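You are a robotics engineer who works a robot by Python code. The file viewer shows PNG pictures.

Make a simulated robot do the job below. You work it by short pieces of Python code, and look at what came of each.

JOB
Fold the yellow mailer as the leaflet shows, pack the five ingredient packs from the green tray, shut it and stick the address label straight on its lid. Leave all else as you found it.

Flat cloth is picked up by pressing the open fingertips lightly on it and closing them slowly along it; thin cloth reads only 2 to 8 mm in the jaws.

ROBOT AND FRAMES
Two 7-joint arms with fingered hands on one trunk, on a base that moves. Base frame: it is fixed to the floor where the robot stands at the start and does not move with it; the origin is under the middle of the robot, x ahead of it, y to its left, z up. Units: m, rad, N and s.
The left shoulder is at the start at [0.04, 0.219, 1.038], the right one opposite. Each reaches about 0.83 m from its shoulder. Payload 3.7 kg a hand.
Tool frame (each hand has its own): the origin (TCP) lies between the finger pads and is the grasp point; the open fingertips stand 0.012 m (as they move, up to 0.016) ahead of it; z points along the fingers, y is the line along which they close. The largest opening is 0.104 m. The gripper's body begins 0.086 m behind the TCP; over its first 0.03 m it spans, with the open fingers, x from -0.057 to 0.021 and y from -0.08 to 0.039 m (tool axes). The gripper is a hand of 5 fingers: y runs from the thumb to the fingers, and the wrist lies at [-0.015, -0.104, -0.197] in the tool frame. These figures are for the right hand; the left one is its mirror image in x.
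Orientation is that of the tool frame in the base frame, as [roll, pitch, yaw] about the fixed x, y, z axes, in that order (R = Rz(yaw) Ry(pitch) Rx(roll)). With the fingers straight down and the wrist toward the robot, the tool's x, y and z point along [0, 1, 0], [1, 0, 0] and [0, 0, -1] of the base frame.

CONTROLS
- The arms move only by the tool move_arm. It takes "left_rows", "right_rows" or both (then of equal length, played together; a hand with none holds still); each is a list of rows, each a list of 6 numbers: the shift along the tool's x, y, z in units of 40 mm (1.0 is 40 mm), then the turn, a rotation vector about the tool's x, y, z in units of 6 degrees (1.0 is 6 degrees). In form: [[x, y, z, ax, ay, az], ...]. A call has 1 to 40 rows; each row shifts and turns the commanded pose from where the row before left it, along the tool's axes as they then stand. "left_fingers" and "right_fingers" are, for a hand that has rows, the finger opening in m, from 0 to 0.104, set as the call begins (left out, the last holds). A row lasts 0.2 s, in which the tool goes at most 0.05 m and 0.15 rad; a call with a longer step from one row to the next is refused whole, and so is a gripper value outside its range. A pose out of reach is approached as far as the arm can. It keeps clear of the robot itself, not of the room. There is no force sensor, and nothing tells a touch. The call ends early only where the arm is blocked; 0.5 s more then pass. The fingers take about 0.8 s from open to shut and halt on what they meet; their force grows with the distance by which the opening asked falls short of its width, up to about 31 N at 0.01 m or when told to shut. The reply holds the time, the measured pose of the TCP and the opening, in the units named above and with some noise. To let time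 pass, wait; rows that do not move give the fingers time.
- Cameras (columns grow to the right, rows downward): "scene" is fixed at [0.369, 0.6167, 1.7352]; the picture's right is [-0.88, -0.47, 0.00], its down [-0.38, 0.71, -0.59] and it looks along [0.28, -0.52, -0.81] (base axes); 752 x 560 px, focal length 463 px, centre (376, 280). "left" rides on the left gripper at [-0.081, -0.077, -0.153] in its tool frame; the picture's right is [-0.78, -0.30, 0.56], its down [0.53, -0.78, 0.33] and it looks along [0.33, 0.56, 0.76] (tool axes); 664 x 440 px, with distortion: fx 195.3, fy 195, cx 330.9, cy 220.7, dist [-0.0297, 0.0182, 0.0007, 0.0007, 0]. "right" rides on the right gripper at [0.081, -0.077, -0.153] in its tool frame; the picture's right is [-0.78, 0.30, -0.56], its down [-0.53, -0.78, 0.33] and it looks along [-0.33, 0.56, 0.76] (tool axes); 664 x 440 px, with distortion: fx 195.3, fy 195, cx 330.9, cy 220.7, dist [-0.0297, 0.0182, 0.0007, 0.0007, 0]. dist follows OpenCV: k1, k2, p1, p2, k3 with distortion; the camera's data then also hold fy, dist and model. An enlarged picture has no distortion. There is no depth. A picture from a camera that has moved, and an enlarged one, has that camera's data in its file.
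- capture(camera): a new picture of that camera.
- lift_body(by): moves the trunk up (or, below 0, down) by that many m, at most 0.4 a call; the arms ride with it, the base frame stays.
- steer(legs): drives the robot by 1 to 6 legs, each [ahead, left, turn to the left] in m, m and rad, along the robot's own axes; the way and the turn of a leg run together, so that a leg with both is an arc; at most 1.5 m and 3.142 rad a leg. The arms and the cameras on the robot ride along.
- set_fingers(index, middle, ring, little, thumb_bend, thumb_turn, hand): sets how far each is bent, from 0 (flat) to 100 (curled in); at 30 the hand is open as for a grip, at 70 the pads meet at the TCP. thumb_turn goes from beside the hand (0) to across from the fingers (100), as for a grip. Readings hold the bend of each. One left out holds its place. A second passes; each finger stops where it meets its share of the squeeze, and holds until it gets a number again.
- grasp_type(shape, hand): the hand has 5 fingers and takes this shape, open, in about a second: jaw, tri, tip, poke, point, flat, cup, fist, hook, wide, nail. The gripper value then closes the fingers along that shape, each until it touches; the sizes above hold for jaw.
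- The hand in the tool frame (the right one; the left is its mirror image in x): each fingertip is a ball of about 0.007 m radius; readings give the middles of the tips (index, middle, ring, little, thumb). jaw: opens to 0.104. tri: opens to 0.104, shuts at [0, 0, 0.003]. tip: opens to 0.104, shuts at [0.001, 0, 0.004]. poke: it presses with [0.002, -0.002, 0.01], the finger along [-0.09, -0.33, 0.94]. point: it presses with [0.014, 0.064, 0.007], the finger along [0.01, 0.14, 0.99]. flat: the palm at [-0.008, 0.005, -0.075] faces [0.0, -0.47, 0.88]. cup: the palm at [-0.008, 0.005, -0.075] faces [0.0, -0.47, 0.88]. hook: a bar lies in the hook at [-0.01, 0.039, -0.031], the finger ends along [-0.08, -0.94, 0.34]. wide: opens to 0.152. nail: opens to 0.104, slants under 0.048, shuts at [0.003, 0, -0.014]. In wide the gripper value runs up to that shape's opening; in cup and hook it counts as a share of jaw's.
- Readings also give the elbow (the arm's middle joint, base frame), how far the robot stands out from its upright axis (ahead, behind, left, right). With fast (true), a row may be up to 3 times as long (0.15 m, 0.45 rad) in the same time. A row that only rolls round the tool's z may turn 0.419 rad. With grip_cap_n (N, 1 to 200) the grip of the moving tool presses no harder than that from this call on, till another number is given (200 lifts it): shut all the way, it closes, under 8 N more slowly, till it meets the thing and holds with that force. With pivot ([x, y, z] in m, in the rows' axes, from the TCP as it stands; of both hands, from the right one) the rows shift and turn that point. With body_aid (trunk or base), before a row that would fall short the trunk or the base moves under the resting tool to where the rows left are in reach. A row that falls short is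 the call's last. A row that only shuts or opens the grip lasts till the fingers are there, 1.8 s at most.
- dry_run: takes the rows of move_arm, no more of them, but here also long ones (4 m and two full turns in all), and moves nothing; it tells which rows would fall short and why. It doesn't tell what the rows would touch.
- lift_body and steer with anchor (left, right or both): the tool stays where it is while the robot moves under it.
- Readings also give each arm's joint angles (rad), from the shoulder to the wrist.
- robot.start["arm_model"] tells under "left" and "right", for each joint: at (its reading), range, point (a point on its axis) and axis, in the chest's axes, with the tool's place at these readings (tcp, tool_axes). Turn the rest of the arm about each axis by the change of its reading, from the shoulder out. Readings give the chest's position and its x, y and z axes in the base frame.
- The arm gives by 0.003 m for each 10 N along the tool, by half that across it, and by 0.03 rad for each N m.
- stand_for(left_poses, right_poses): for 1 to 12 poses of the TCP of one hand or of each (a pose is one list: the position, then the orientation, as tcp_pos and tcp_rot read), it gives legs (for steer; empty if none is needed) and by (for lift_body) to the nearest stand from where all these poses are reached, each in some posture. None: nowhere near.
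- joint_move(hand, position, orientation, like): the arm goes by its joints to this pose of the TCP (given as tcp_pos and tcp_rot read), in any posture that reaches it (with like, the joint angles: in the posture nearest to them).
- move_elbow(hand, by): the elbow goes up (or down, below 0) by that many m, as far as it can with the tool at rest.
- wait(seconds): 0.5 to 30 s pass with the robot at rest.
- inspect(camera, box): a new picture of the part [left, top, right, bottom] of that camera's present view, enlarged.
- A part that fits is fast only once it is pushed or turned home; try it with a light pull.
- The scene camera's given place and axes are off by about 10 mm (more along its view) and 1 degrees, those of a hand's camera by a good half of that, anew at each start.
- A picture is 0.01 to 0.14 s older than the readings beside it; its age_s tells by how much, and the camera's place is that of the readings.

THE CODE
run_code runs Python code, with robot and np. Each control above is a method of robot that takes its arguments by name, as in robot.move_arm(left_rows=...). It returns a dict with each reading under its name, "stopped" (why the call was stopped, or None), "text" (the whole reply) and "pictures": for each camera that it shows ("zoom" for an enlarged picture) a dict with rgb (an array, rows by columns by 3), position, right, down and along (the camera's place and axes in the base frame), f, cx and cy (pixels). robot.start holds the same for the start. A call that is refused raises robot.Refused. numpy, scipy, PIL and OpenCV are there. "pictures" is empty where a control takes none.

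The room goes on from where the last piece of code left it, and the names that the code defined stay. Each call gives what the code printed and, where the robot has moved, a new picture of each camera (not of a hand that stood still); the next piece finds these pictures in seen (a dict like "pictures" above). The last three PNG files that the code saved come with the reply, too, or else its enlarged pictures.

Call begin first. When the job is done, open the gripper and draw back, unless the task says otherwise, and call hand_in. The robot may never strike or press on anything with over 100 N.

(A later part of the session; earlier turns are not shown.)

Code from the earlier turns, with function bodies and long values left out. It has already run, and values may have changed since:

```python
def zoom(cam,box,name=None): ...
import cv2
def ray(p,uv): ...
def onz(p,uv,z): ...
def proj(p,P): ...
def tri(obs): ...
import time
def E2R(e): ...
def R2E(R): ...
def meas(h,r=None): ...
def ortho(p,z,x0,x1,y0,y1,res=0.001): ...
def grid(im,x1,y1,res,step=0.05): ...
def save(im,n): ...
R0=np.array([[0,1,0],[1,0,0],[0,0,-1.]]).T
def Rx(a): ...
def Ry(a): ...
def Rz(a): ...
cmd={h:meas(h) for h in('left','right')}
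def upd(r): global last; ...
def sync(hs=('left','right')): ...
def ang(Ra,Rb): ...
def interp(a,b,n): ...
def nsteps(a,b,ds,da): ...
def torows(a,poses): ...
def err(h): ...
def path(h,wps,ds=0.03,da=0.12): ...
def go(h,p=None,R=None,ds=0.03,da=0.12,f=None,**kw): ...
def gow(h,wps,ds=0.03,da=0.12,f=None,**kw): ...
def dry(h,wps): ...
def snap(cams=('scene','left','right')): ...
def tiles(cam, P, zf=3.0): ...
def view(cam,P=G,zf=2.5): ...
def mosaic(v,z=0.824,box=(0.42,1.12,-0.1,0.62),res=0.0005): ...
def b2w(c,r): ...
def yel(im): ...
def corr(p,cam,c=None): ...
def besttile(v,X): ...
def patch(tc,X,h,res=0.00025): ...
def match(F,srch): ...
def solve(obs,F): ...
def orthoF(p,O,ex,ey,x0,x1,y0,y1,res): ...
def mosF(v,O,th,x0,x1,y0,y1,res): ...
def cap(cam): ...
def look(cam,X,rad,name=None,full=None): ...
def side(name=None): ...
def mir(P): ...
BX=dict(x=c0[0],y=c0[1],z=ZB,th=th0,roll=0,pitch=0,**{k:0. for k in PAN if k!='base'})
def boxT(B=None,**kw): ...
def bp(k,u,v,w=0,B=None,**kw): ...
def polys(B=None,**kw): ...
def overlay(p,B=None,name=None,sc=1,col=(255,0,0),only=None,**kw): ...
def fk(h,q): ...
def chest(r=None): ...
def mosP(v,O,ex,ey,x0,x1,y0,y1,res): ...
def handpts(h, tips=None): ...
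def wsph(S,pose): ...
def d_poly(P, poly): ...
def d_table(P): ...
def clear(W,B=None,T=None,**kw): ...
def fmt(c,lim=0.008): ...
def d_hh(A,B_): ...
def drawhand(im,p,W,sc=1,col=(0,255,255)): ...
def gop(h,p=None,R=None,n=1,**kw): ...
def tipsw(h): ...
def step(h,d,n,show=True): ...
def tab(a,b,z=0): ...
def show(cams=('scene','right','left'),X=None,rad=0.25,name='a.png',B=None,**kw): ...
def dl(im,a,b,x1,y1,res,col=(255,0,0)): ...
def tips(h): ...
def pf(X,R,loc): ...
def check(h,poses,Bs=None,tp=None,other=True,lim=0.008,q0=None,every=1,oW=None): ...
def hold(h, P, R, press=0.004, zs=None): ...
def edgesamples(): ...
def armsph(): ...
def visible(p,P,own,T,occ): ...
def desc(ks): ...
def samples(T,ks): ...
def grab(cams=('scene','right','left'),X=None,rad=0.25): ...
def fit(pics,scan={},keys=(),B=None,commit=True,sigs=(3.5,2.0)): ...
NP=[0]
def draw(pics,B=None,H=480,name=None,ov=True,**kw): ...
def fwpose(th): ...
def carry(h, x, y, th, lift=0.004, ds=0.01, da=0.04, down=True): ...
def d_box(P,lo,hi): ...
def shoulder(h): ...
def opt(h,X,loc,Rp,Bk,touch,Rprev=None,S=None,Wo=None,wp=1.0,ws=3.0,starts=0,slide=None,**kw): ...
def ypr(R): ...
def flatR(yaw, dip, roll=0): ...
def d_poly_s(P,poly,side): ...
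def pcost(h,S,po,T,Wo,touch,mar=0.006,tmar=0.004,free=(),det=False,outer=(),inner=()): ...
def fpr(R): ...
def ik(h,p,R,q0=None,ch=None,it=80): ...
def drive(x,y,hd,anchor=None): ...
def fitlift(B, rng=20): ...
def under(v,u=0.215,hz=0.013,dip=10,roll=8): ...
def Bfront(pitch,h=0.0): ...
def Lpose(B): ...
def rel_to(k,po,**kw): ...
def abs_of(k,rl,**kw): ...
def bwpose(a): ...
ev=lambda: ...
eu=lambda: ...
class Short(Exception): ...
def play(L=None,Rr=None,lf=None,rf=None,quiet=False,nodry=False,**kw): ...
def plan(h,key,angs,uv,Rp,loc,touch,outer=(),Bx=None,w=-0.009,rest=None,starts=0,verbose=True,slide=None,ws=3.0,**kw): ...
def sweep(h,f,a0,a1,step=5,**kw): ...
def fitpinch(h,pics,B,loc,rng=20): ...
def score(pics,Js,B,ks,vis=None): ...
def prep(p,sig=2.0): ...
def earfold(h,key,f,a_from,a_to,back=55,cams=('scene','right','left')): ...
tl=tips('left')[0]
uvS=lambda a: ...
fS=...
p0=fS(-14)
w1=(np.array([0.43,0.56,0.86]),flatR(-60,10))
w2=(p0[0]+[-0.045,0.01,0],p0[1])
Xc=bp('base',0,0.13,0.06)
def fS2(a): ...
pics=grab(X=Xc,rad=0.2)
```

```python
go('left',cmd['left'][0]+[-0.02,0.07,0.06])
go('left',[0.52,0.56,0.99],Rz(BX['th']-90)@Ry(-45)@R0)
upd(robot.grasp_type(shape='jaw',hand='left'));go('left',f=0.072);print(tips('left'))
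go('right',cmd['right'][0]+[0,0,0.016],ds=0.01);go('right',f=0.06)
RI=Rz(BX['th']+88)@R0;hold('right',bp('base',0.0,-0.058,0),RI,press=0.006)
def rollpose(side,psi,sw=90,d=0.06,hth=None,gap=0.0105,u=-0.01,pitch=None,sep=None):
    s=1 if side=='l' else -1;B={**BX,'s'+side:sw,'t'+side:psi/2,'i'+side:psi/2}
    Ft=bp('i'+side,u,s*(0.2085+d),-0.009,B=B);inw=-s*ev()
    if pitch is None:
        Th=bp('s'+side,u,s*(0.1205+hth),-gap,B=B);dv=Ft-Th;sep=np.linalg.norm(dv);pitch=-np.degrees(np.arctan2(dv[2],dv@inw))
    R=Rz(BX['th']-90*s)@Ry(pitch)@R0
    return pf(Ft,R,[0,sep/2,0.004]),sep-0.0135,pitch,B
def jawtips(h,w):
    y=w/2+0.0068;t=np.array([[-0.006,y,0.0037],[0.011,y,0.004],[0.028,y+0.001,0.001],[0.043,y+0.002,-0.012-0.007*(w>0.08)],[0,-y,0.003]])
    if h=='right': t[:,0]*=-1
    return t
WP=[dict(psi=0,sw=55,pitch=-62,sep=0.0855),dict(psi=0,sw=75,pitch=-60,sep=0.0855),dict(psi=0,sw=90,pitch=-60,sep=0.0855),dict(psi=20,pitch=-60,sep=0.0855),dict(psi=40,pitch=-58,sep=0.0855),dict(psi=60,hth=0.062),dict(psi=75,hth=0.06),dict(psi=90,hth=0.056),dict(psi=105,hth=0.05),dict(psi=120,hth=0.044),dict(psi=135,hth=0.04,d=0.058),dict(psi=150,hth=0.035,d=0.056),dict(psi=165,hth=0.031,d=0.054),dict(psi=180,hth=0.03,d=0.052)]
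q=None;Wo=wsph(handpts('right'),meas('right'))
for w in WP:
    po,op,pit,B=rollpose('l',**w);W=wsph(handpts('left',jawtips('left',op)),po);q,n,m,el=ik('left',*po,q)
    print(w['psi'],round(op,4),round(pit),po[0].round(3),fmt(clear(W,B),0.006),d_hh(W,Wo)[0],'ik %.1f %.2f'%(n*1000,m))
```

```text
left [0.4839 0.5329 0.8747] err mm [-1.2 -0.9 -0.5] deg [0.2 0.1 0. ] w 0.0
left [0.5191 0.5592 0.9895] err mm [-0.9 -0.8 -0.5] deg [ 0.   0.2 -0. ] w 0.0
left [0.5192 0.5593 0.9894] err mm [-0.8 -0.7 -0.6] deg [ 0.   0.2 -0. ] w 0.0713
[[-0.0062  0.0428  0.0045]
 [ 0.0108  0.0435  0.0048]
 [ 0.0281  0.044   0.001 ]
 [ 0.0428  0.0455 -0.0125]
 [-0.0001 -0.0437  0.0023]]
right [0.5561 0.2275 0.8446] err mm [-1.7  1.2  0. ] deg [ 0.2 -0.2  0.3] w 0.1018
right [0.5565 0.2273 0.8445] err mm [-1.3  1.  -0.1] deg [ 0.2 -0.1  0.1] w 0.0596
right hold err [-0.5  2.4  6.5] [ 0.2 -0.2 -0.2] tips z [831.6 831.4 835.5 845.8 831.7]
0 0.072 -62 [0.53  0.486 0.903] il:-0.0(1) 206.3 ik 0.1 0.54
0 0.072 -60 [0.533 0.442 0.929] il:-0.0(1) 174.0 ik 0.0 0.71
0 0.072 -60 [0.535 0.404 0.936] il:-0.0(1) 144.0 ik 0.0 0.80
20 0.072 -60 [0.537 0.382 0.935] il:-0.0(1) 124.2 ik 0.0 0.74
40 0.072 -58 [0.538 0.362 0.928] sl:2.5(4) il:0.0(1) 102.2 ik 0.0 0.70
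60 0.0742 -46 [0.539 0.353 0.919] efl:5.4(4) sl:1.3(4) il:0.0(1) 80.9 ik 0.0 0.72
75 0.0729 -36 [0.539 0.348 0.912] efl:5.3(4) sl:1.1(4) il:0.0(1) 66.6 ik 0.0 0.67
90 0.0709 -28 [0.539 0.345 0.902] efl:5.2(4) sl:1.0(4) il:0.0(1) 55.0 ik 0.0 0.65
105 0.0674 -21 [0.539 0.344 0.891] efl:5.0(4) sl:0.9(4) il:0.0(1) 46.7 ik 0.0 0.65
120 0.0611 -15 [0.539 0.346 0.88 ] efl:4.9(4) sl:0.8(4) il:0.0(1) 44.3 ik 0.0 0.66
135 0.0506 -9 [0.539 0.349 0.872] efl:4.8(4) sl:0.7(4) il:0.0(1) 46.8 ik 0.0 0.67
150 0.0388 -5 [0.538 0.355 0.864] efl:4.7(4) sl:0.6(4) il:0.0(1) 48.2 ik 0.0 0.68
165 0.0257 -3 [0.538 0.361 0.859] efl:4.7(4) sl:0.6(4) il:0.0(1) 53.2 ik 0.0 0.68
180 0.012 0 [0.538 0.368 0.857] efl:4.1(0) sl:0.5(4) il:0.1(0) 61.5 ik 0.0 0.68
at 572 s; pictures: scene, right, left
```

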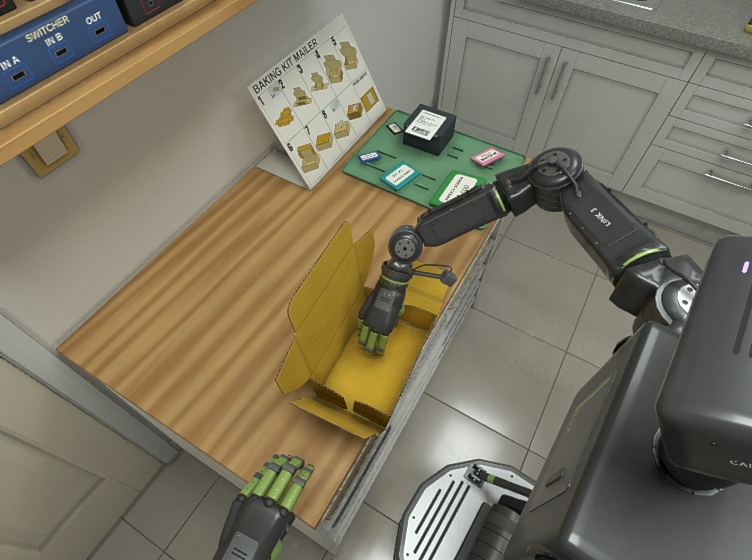

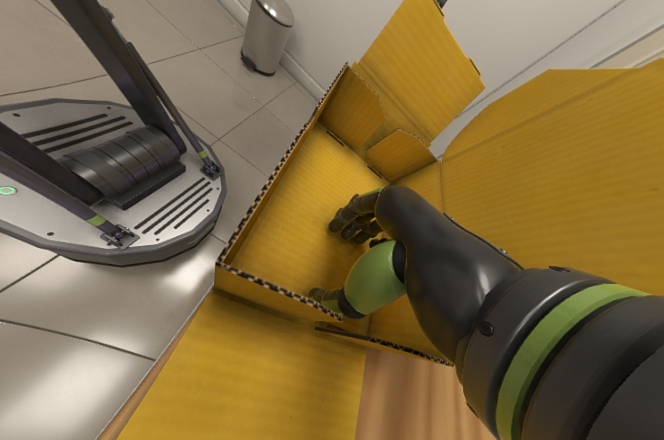

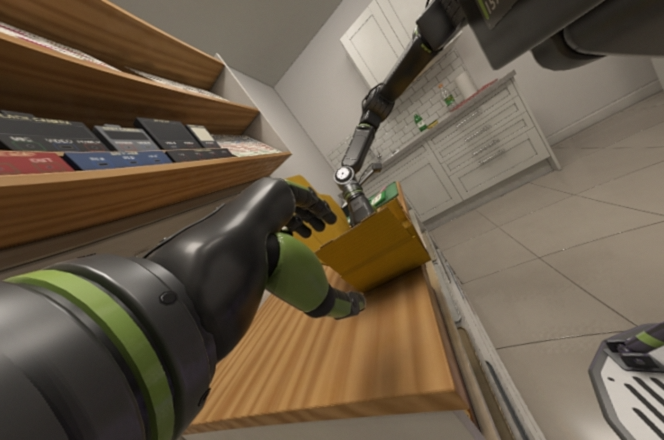

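```python
pics=grab(X=Xc,rad=0.25);fit(pics,{'sl':(55,75)},['x','y','th'])
P_=[rollpose('l',**w) for w in WP]
gop('left',*P_[0][0])
gow('left',[p[0] for p in P_[1:6]],ds=0.008,da=0.06)
BX.update(sl=90,tl=30,il=30)
print(err('right'))
pics=grab(X=bp('base',0,0.09,0.08),rad=0.15);fit(pics,{'sl':(82,100),'il':(0,70)},['tl','x','y','th']);draw(pics,H=400)
```

```text
fit {'x': 0.555, 'y': 0.251, 'th': 3.7, 'sl': 65.0}
left [0.5299 0.4851 0.9025] err mm [ 0.2 -1.1 -0.8] deg [-0.  -0.   0.1] w 0.0713
left [0.5394 0.3529 0.918 ] err mm [ 1.1 -0.6 -1.4] deg [ 0.2  0.2 -0.2] w 0.0714
(array([-0.0004,  0.0026,  0.0065]), array([ 0.2174, -0.3366,  0.1884]))
fit {'tl': 30.1, 'x': 0.5555, 'y': 0.2511, 'th': 3.8, 'sl': 93.4, 'il': 29.6}
at 579 s; pictures: scene, right, left, v44.png
```

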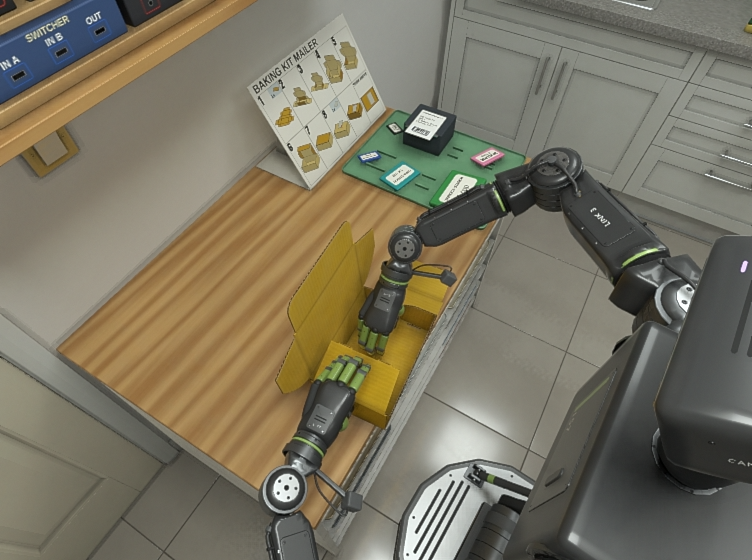

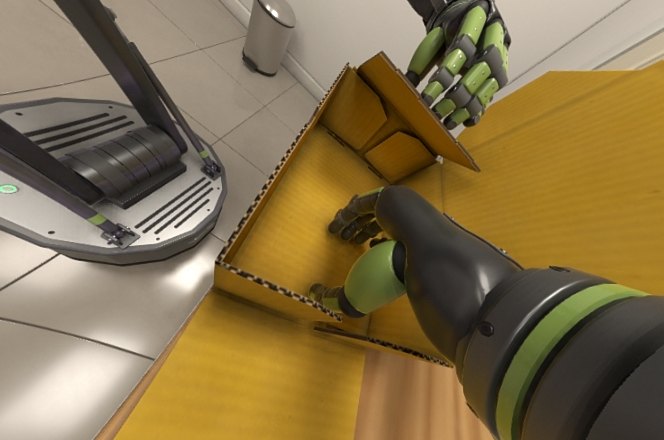

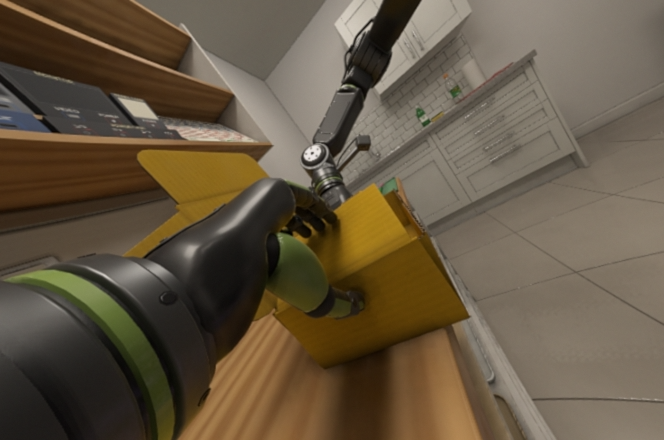

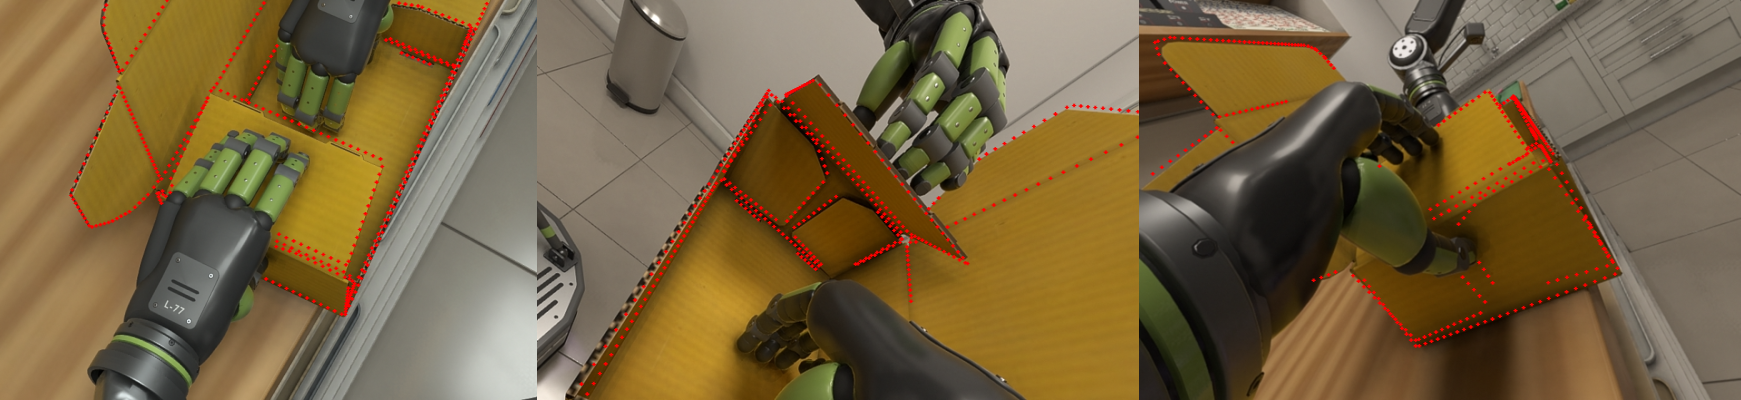

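```python
def rollto(h,P,i0,i1):
    for i in range(i0,i1+1):
        po,op,pit,B=P[i];cur=OPEN[h];f=None
        if abs(op-cur)>=0.0032: f=float(op);OPEN[h]=op
        go(h,*po,ds=0.006,da=0.06,f=f,quiet=True)
        e=err(h);t=tips(h);print(i,'err',(e[0]*1000).round(1),e[1].round(1),'tips y',t[[0,1,2,4],1],'other',(err('right' if h=='left' else 'left')[0]*1000).round(1))
OPEN={'left':0.072}
rollto('left',P_,6,9)
BX.update(sl=91,tl=60,il=60)
pics=grab(X=bp('base',0,0.09,0.06),rad=0.13);fit(pics,{'sl':(82,100),'il':(30,90)},['tl','fw','bw']);draw(pics,H=480,ov=False)
```

```text
6 err [ 0.4 -2.8 -0.8] [-0.   0.2 -0.2] tips y [ 0.0428  0.043   0.044  -0.0437] other [-0.4  2.6  6.5]
7 err [ 0.1 -1.1 -3. ] [-0.1  0.2  0. ] tips y [ 0.0428  0.0426  0.044  -0.0437] other [-0.4  2.5  6.5]
8 err [ 1.6  0.3 -2.6] [0.4 0.  0.1] tips y [ 0.0371  0.0392  0.0376 -0.0383] other [-0.4  2.7  6.5]
9 err [ 0.6 -2.5 -3.1] [ 0.2  0.1 -0.1] tips y [ 0.0371  0.0383  0.0356 -0.0383] other [-0.4  2.4  6.5]
fit {'tl': 59.4, 'fw': 86.1, 'bw': 86.7, 'sl': 93.1, 'il': 58.0}
at 583 s; pictures: scene, left
```

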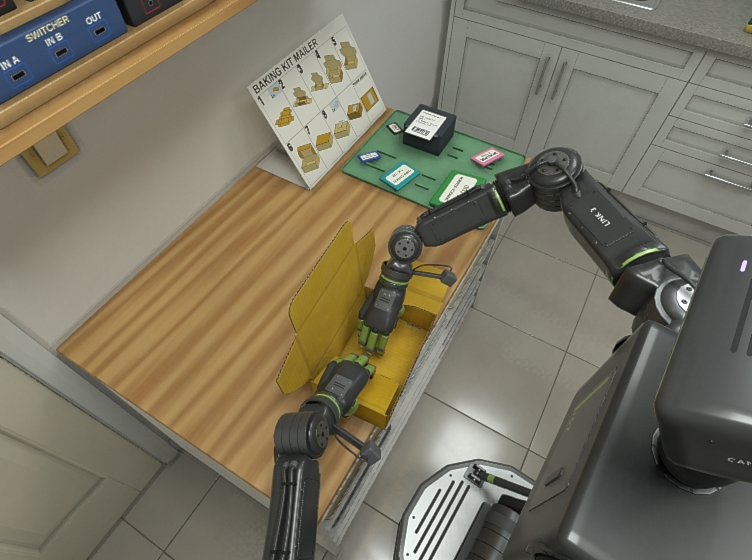

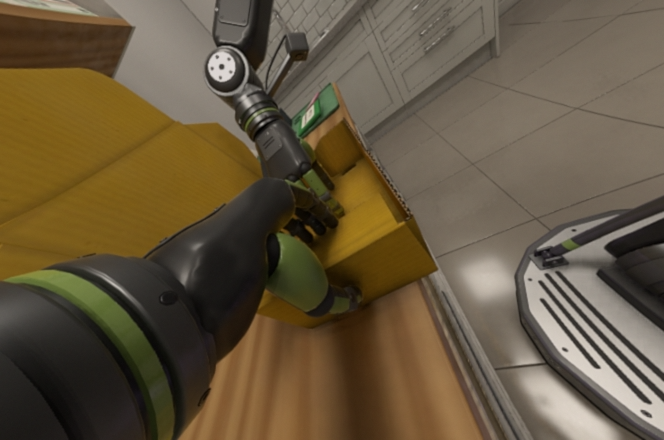

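```python
rollto('left',P_,10,12)
BX.update(sl=91,tl=82,il=82)
pics=grab(X=bp('base',0,0.1,0.04),rad=0.12);fit(pics,{'sl':(82,100),'il':(60,95)},['tl','fw','bw']);draw(pics,H=480,ov=False);time.sleep(0.3)
```

```text
10 err [ 1.3 -1.3 -1.1] [ 0.1 -0.2 -0.2] tips y [ 0.0326  0.0336  0.0299 -0.0318] other [-0.4  2.3  6.5]
11 err [ 2.7  2.1 -1.4] [ 0.3  0.  -0. ] tips y [ 0.021  0.023  0.024 -0.022] other [-0.4  2.8  6.5]
12 err [2.9 0.9 1.8] [0.  0.2 0.1] tips y [ 0.018   0.0194  0.0205 -0.0156] other [-0.3  2.2  6.4]
fit {'tl': 83.2, 'fw': 87.4, 'bw': 88.4, 'sl': 91.5, 'il': 67.0}
at 586 s; pictures: scene, left
```

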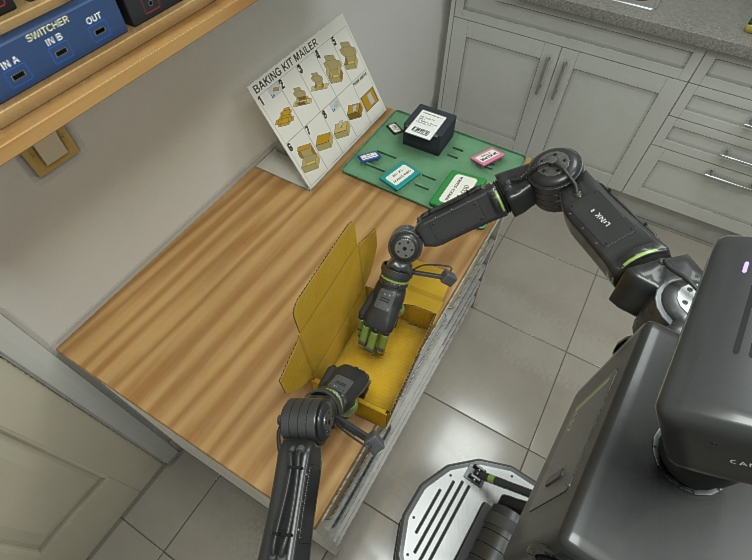

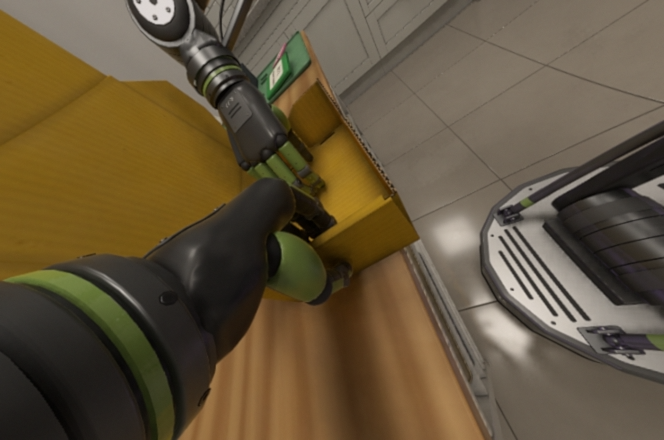

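```python
draw([pics[0],pics[1]],H=560,ov=False)
```

```text
at 586 s; pictures: v47.png
```

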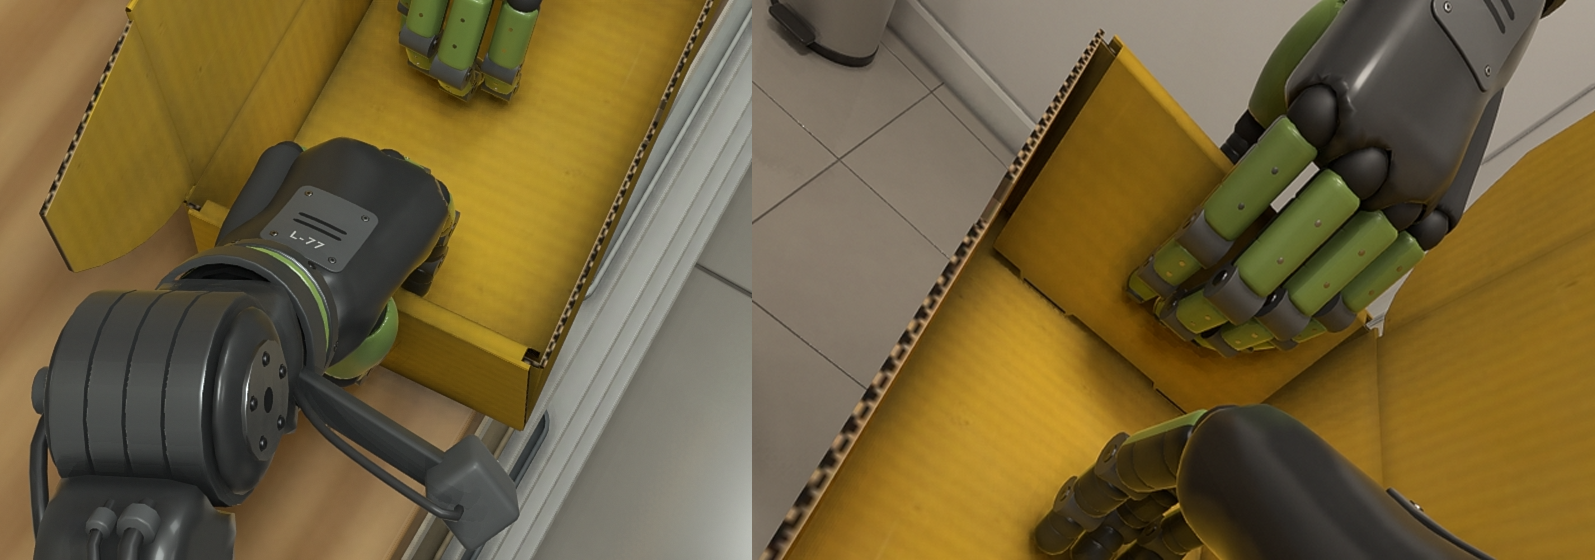

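```python
rollto('left',P_,13,13)
go('left',f=0.0);print(tips('left'))
pics=grab(('scene','right'),X=bp('base',0,0.11,0.03),rad=0.1);draw(pics,H=500,ov=False)
go('left',f=0.045);print(tips('left'))
pics=grab(('scene','right'),X=bp('base',0,0.11,0.03),rad=0.1);draw(pics,H=500,ov=False)
```

```text
13 err [ 2.4 -6.   3.9] [-0.7 -0.3  0.1] tips y [ 0.0178  0.0181  0.0184 -0.0136] other [0.2 0.2 5.5]
left [0.5403 0.3626 0.8611] err mm [ 2.9 -5.8  4. ] deg [-0.5 -0.1  0.1] w 0.0211
[[-0.0054  0.0167  0.0032]
 [ 0.0106  0.0182  0.003 ]
 [ 0.0266  0.0175  0.0002]
 [ 0.0417  0.0162 -0.0122]
 [ 0.0004 -0.0136  0.0018]]
left [0.5385 0.3655 0.8543] err mm [ 1.1 -2.9 -2.8] deg [0.3 0.2 0. ] w 0.0469
[[-0.0058  0.0314  0.0031]
 [ 0.0107  0.03    0.0037]
 [ 0.0272  0.0312  0.0002]
 [ 0.0419  0.0324 -0.0118]
 [ 0.0003 -0.0293  0.0028]]
at 589 s; pictures: scene, left, v48.png, v49.png
```

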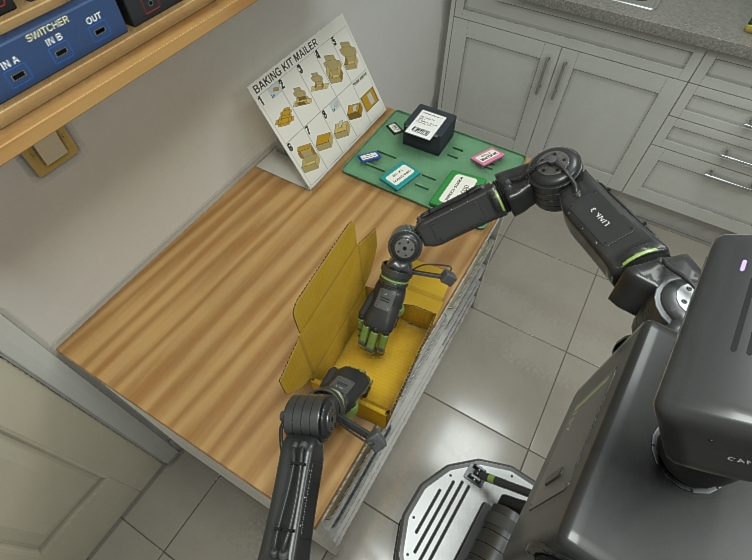

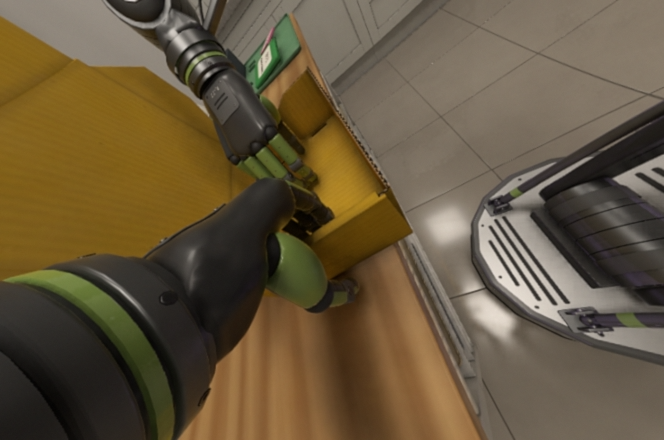

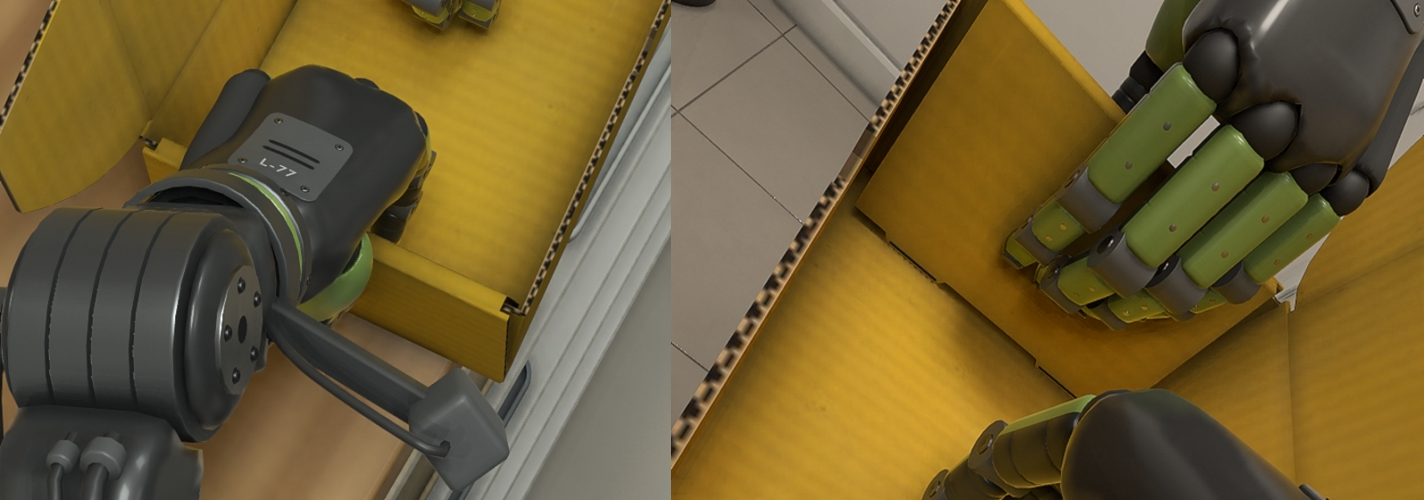

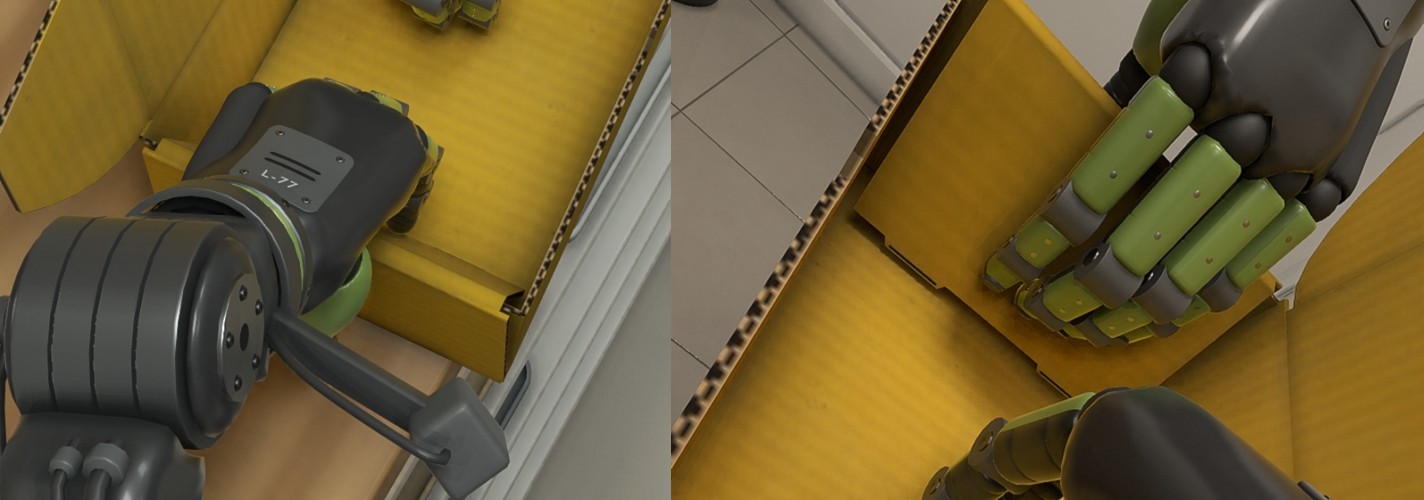

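```python
a=look('scene',bp('base',-0.07,0.115,0.075),0.03);b=look('right',bp('base',-0.07,0.112,0.075),0.025);c_=look('right',bp('base',-0.04,0.10,0.005),0.025);d=look('left',bp('base',-0.07,0.115,0.075),0.02)
def mont(ps_,H=400,name=None):
    ims=[cv2.resize(p['rgb'],None,fx=H/p['rgb'].shape[0],fy=H/p['rgb'].shape[0],interpolation=cv2.INTER_AREA) for p in ps_];NP[0]+=1;save(np.hstack(ims),name or 'v%d.png'%NP[0])
mont([a,b],480);mont([c_,d],480)
```

```text
at 589 s; pictures: v50.png, v51.png
```

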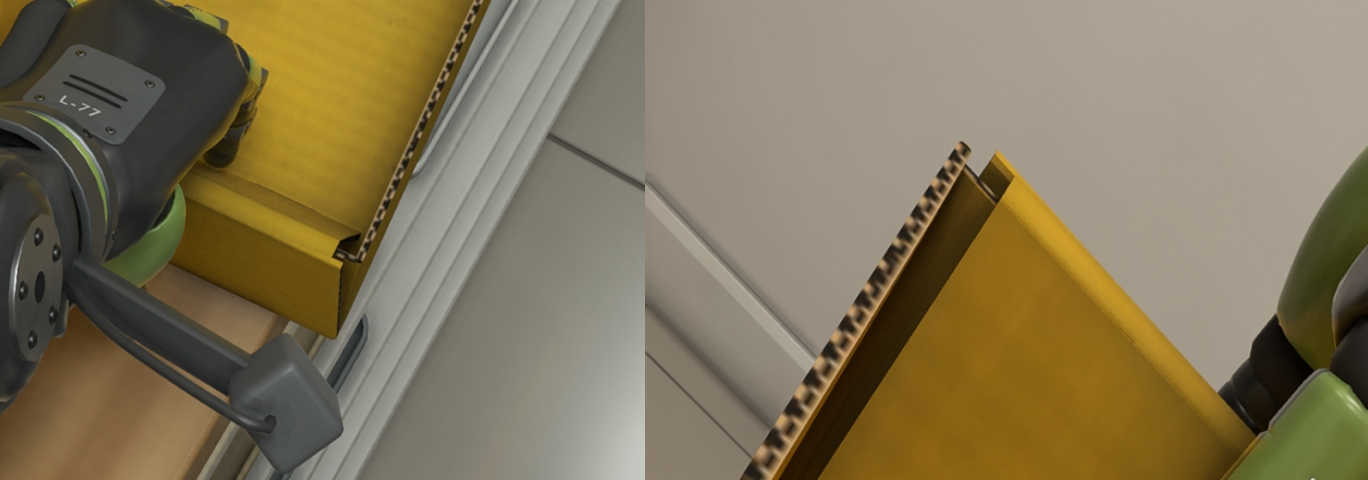

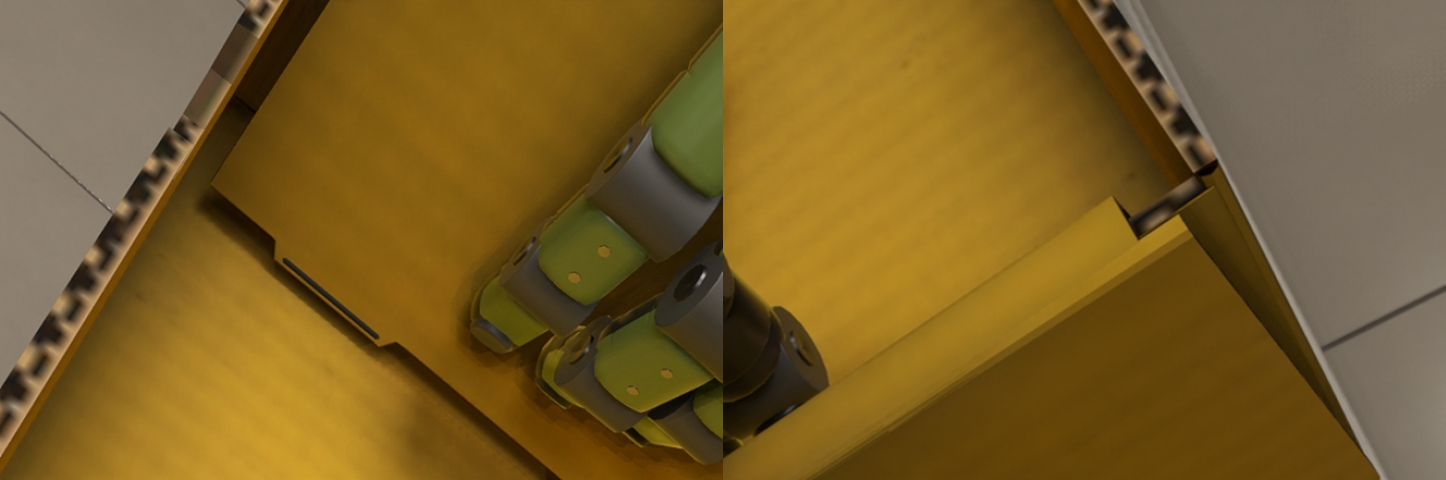

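```python
Rp=Rz(BX['th']-90)@Ry(-2)@R0;X=bp('base',-0.008,0.117,0.021)
go('left',X+[0,0,0.001],Rp,ds=0.005)
go('left',f=0.0);print(tips('left')[:,1],err('right'))
c_=look('right',bp('base',-0.02,0.10,0.01),0.05)
go('left',X+[0,0,0.005],ds=0.002);print(tips('left')[:,1],err('right'))
d=look('right',bp('base',-0.02,0.10,0.01),0.05);mont([c_,d],480)
```

```text
left [0.542  0.3676 0.8424] err mm [ 2.2  0.3 -2.7] deg [ 0.2 -0.3 -0.3] w 0.0451
left [0.5414 0.3716 0.8408] err mm [ 1.6  4.3 -4.3] deg [ 0.4  0.  -0.3] w 0.0223
[ 0.0166  0.0188  0.0212  0.0233 -0.002 ] (array([0.0007, 0.0013, 0.0065]), array([ 0.3242, -0.1033,  0.3027]))
left [0.5413 0.368  0.8429] err mm [ 1.5  0.7 -6.2] deg [ 0.8  0.1 -0.3] w 0.016
[ 0.0161  0.0173  0.0179  0.0176 -0.0012] (array([-0.0001,  0.0007,  0.0066]), array([ 0.7308, -0.2618,  0.1896]))
at 594 s; pictures: scene, left, v52.png
```

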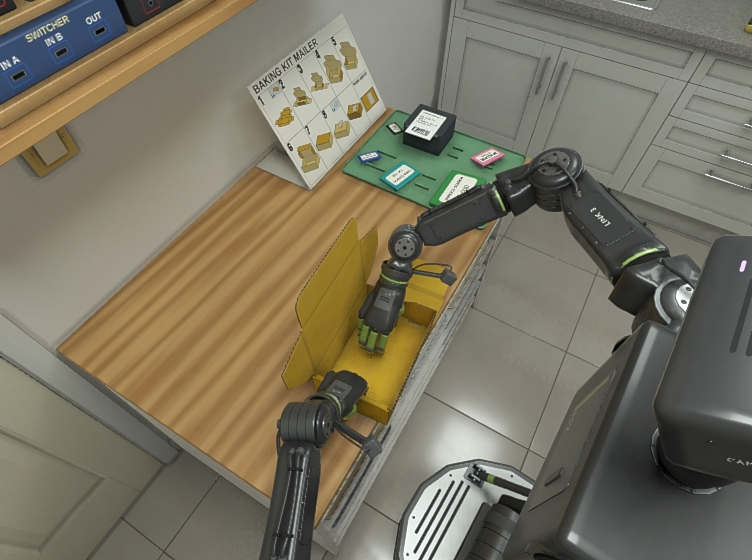

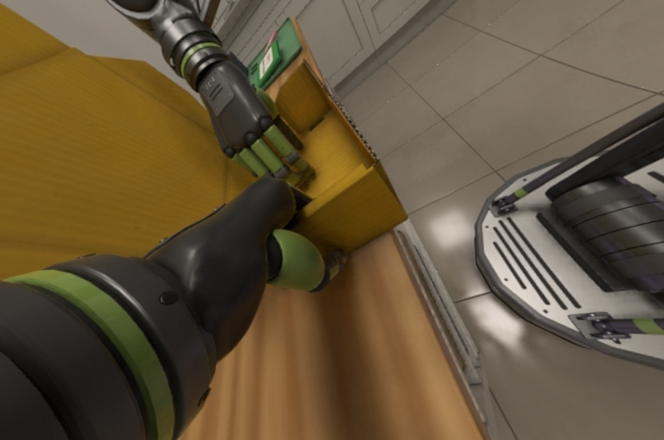

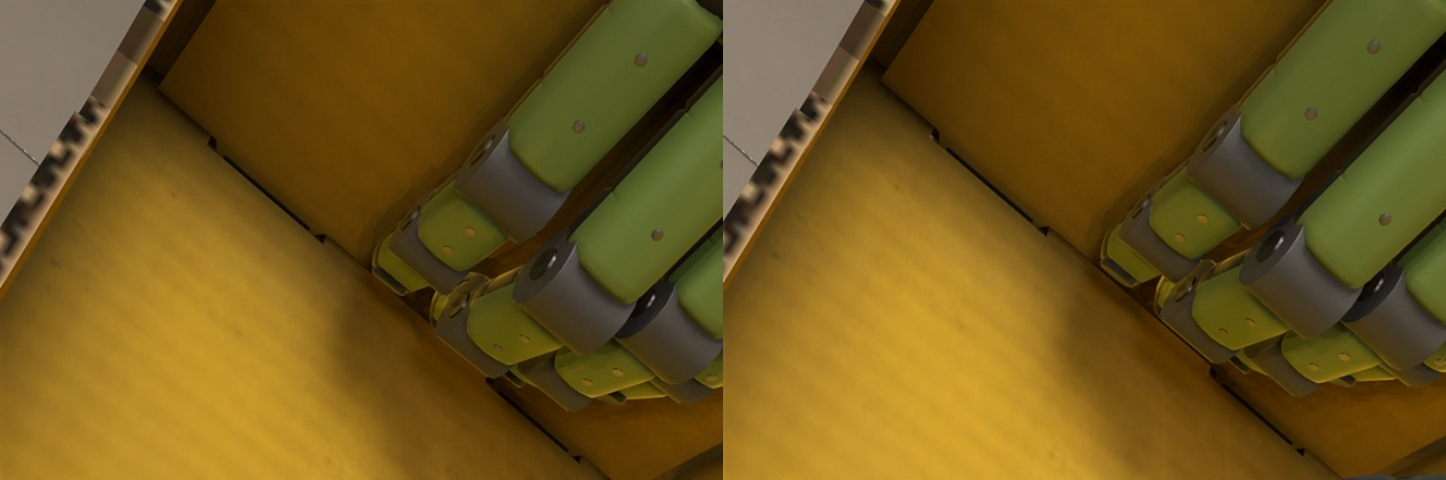

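```python
go('left',X+[0,0,0.0],ds=0.003)
go('left',f=0.05)
go('left',cmd['left'][0]+[0,0,0.10],ds=0.015);sync('left')
go('left',[0.50,0.50,0.98],Rz(-70)@Ry(-20)@R0)
BX.update(sl=90,tl=90,il=90)
pics=grab(X=bp('base',0,0.0,0.08),rad=0.28);fit(pics,{'fw':(80,96),'bw':(80,96)},['x','y','th','sl','il','lid','efr','ebr']);draw(pics,H=400)
mont([look('right',bp('base',-0.0,0.11,0.03),0.08),look('scene',bp('base',-0.0,0.11,0.05),0.1)],480)
```

```text
left [0.5413 0.3676 0.8401] err mm [ 1.5  0.3 -4. ] deg [ 0.6 -0.1 -0.3] w 0.016
left [0.5417 0.3645 0.842 ] err mm [ 1.9 -2.8 -2.1] deg [ 0.2 -0.2 -0.2] w 0.05
left [0.5406 0.3643 0.9429] err mm [ 0.8 -3.  -1.2] deg [ 0.3 -0.2 -0.1] w 0.0496
left [0.503  0.5014 0.9775] err mm [ 3.   1.4 -2.5] deg [-0.2  0.1  0.3] w 0.0496
fit {'x': 0.5549, 'y': 0.2437, 'th': 3.8, 'sl': 91.7, 'il': 89.8, 'lid': -0.9, 'efr': 91.4, 'ebr': 89.7, 'fw': 87.2, 'bw': 87.2}
at 599 s; pictures: scene, left, v53.png, v54.png
```

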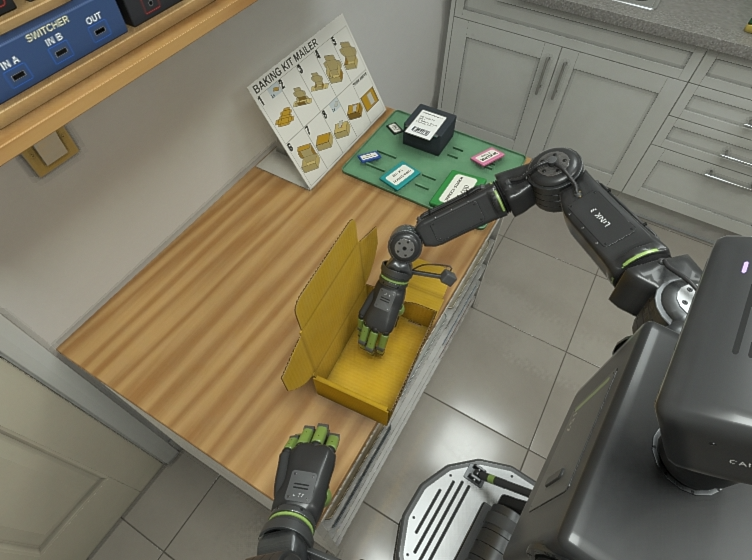

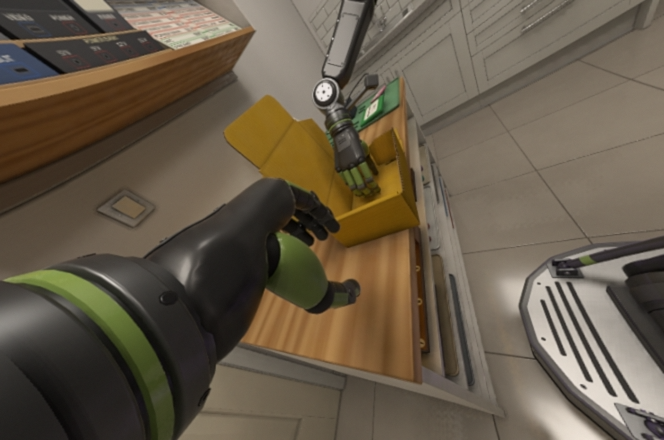

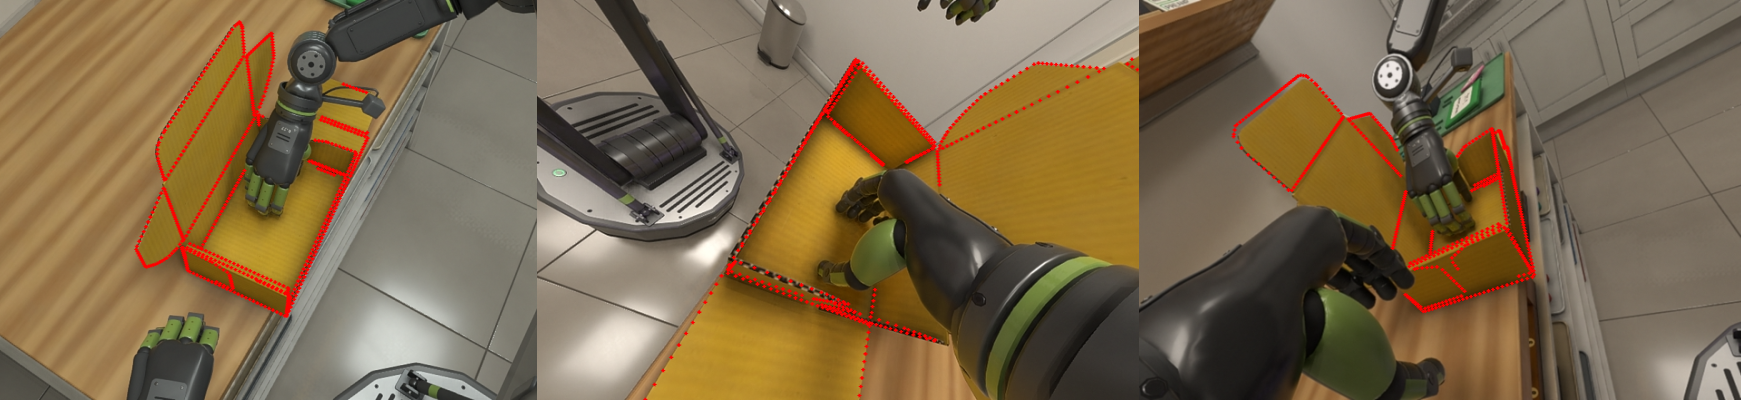

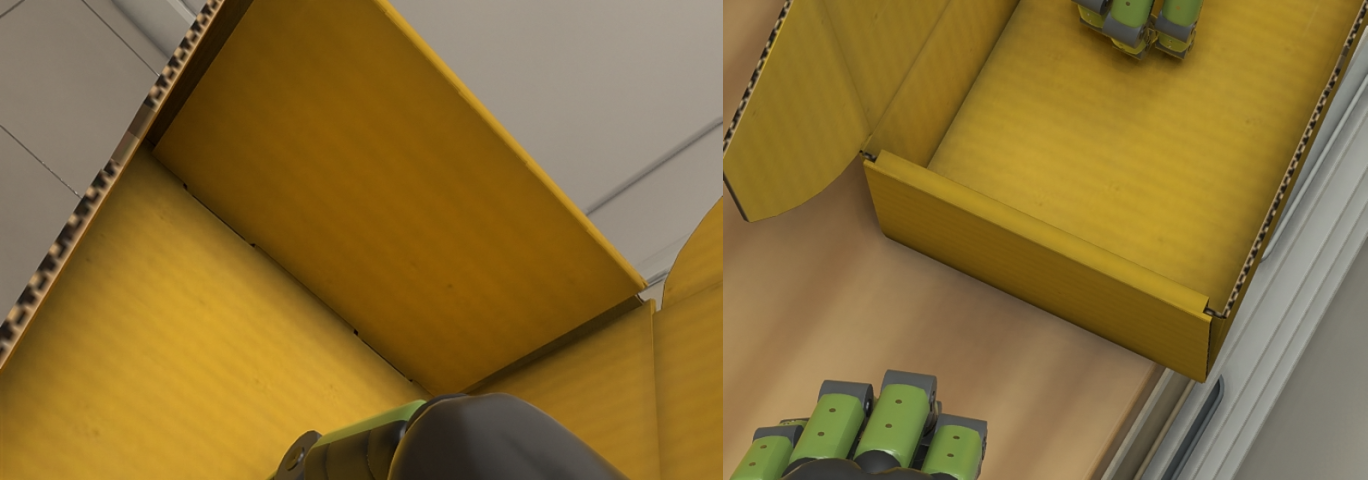

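```python
go('right',cmd['right'][0]+[0,0,0.02],ds=0.01);sync('right');go('right',cmd['right'][0]+[0,0,0.11])
go('right',[0.52,0.06,1.0],Rz(70)@Ry(-10)@R0)
upd(robot.grasp_type(shape='tri',hand='left'))
drive(0.07,0.2,0,'both');sync()
go('right',[0.5,-0.08,0.97],flatR(60,30))
upd(robot.grasp_type(shape='point',hand='right'))
def pinchfw(h='left',v=0.0):
    Pg=bp('fw',-0.0765-0.052,v,-0.001);RP=Rz(BX['th'])@R0
    gow(h,[(Pg+[-0.01,0,0.075],RP)],f=0.04);gop(h,Pg+[0,0,0.045],RP,quiet=True);go(h,Pg,RP,ds=0.015)
    go(h,f=0.0,grip_cap_n=25);print(tips(h)[:,1])
def unpinch(h='left'):
    go(h,f=0.035,grip_cap_n=200,quiet=True);go(h,cmd[h][0]+[0,0,0.06],ds=0.02,quiet=True);sync(h);go(h,cmd[h][0]+[0,0,0.03])
pics=grab(X=bp('base',0,0.0,0.08),rad=0.28);fit(pics,{},['x','y','th','fw','bw'])
pinchfw()
carry('left',0.558,0.25,-9,lift=0.005)
unpinch()
pics=grab(X=bp('base',0,0.0,0.08),rad=0.28);fit(pics,{'th':(-14,-2)},['x','y','fw','bw','efr','ebr']);draw(pics,H=400)
```

```text
right [0.5591 0.194  0.8497] err mm [-0.3  1.4  1.2] deg [ 0.1 -0.2  0.4] w 0.0582
right [0.5615 0.1914 0.9607] err mm [ 2.4 -2.6  1. ] deg [-0.1  0.2 -0.1] w 0.0586
right [0.5216 0.0599 0.9986] err mm [ 1.6 -0.1 -1.4] deg [ 0.2  0.1 -0.1] w 0.0586
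robot [0.0691, 0.1966, 0.006]
left (array([ 0.0036,  0.0029, -0.0033]), array([-0.3465,  0.3618, -0.0603]))
right (array([ 0.0004,  0.0017, -0.0002]), array([-0.119 ,  0.1654, -0.0873]))
right [ 0.5005 -0.082   0.9704] err mm [ 0.5 -2.   0.4] deg [-0.1 -0.1  0. ] w 0.0586
fit {'x': 0.5548, 'y': 0.2439, 'th': 3.9, 'fw': 87.5, 'bw': 87.2}
left [0.4654 0.2369 0.9492] err mm [ 0.2 -1.6 -0.8] deg [ 0.2  0.  -0.1] w 0.041
left [0.4742 0.2371 0.8742] err mm [-1.  -1.4 -0.8] deg [-0.3 -0.1 -0. ] w 0.041
left [0.4744 0.2372 0.8744] err mm [-0.8 -1.3 -0.6] deg [-0.4 -0.1  0.1] w 0.0
[ 0.0041  0.0048 -0.0073 -0.0078 -0.0078]
left [0.476  0.2601 0.8747] err mm [-3.2 -2.4 -0.3] deg [-0.1 -0.1 -0.1] w 0.0
left [0.4784 0.2599 0.9657] err mm [ 0.7 -2.1 -0.4] deg [ 0.1  0.1 -0.1] w 0.0345
fit {'x': 0.5541, 'y': 0.251, 'fw': 87.5, 'bw': 87.0, 'efr': 91.7, 'ebr': 89.9, 'th': -8.6}
at 633 s; pictures: scene, right, left, v55.png
```

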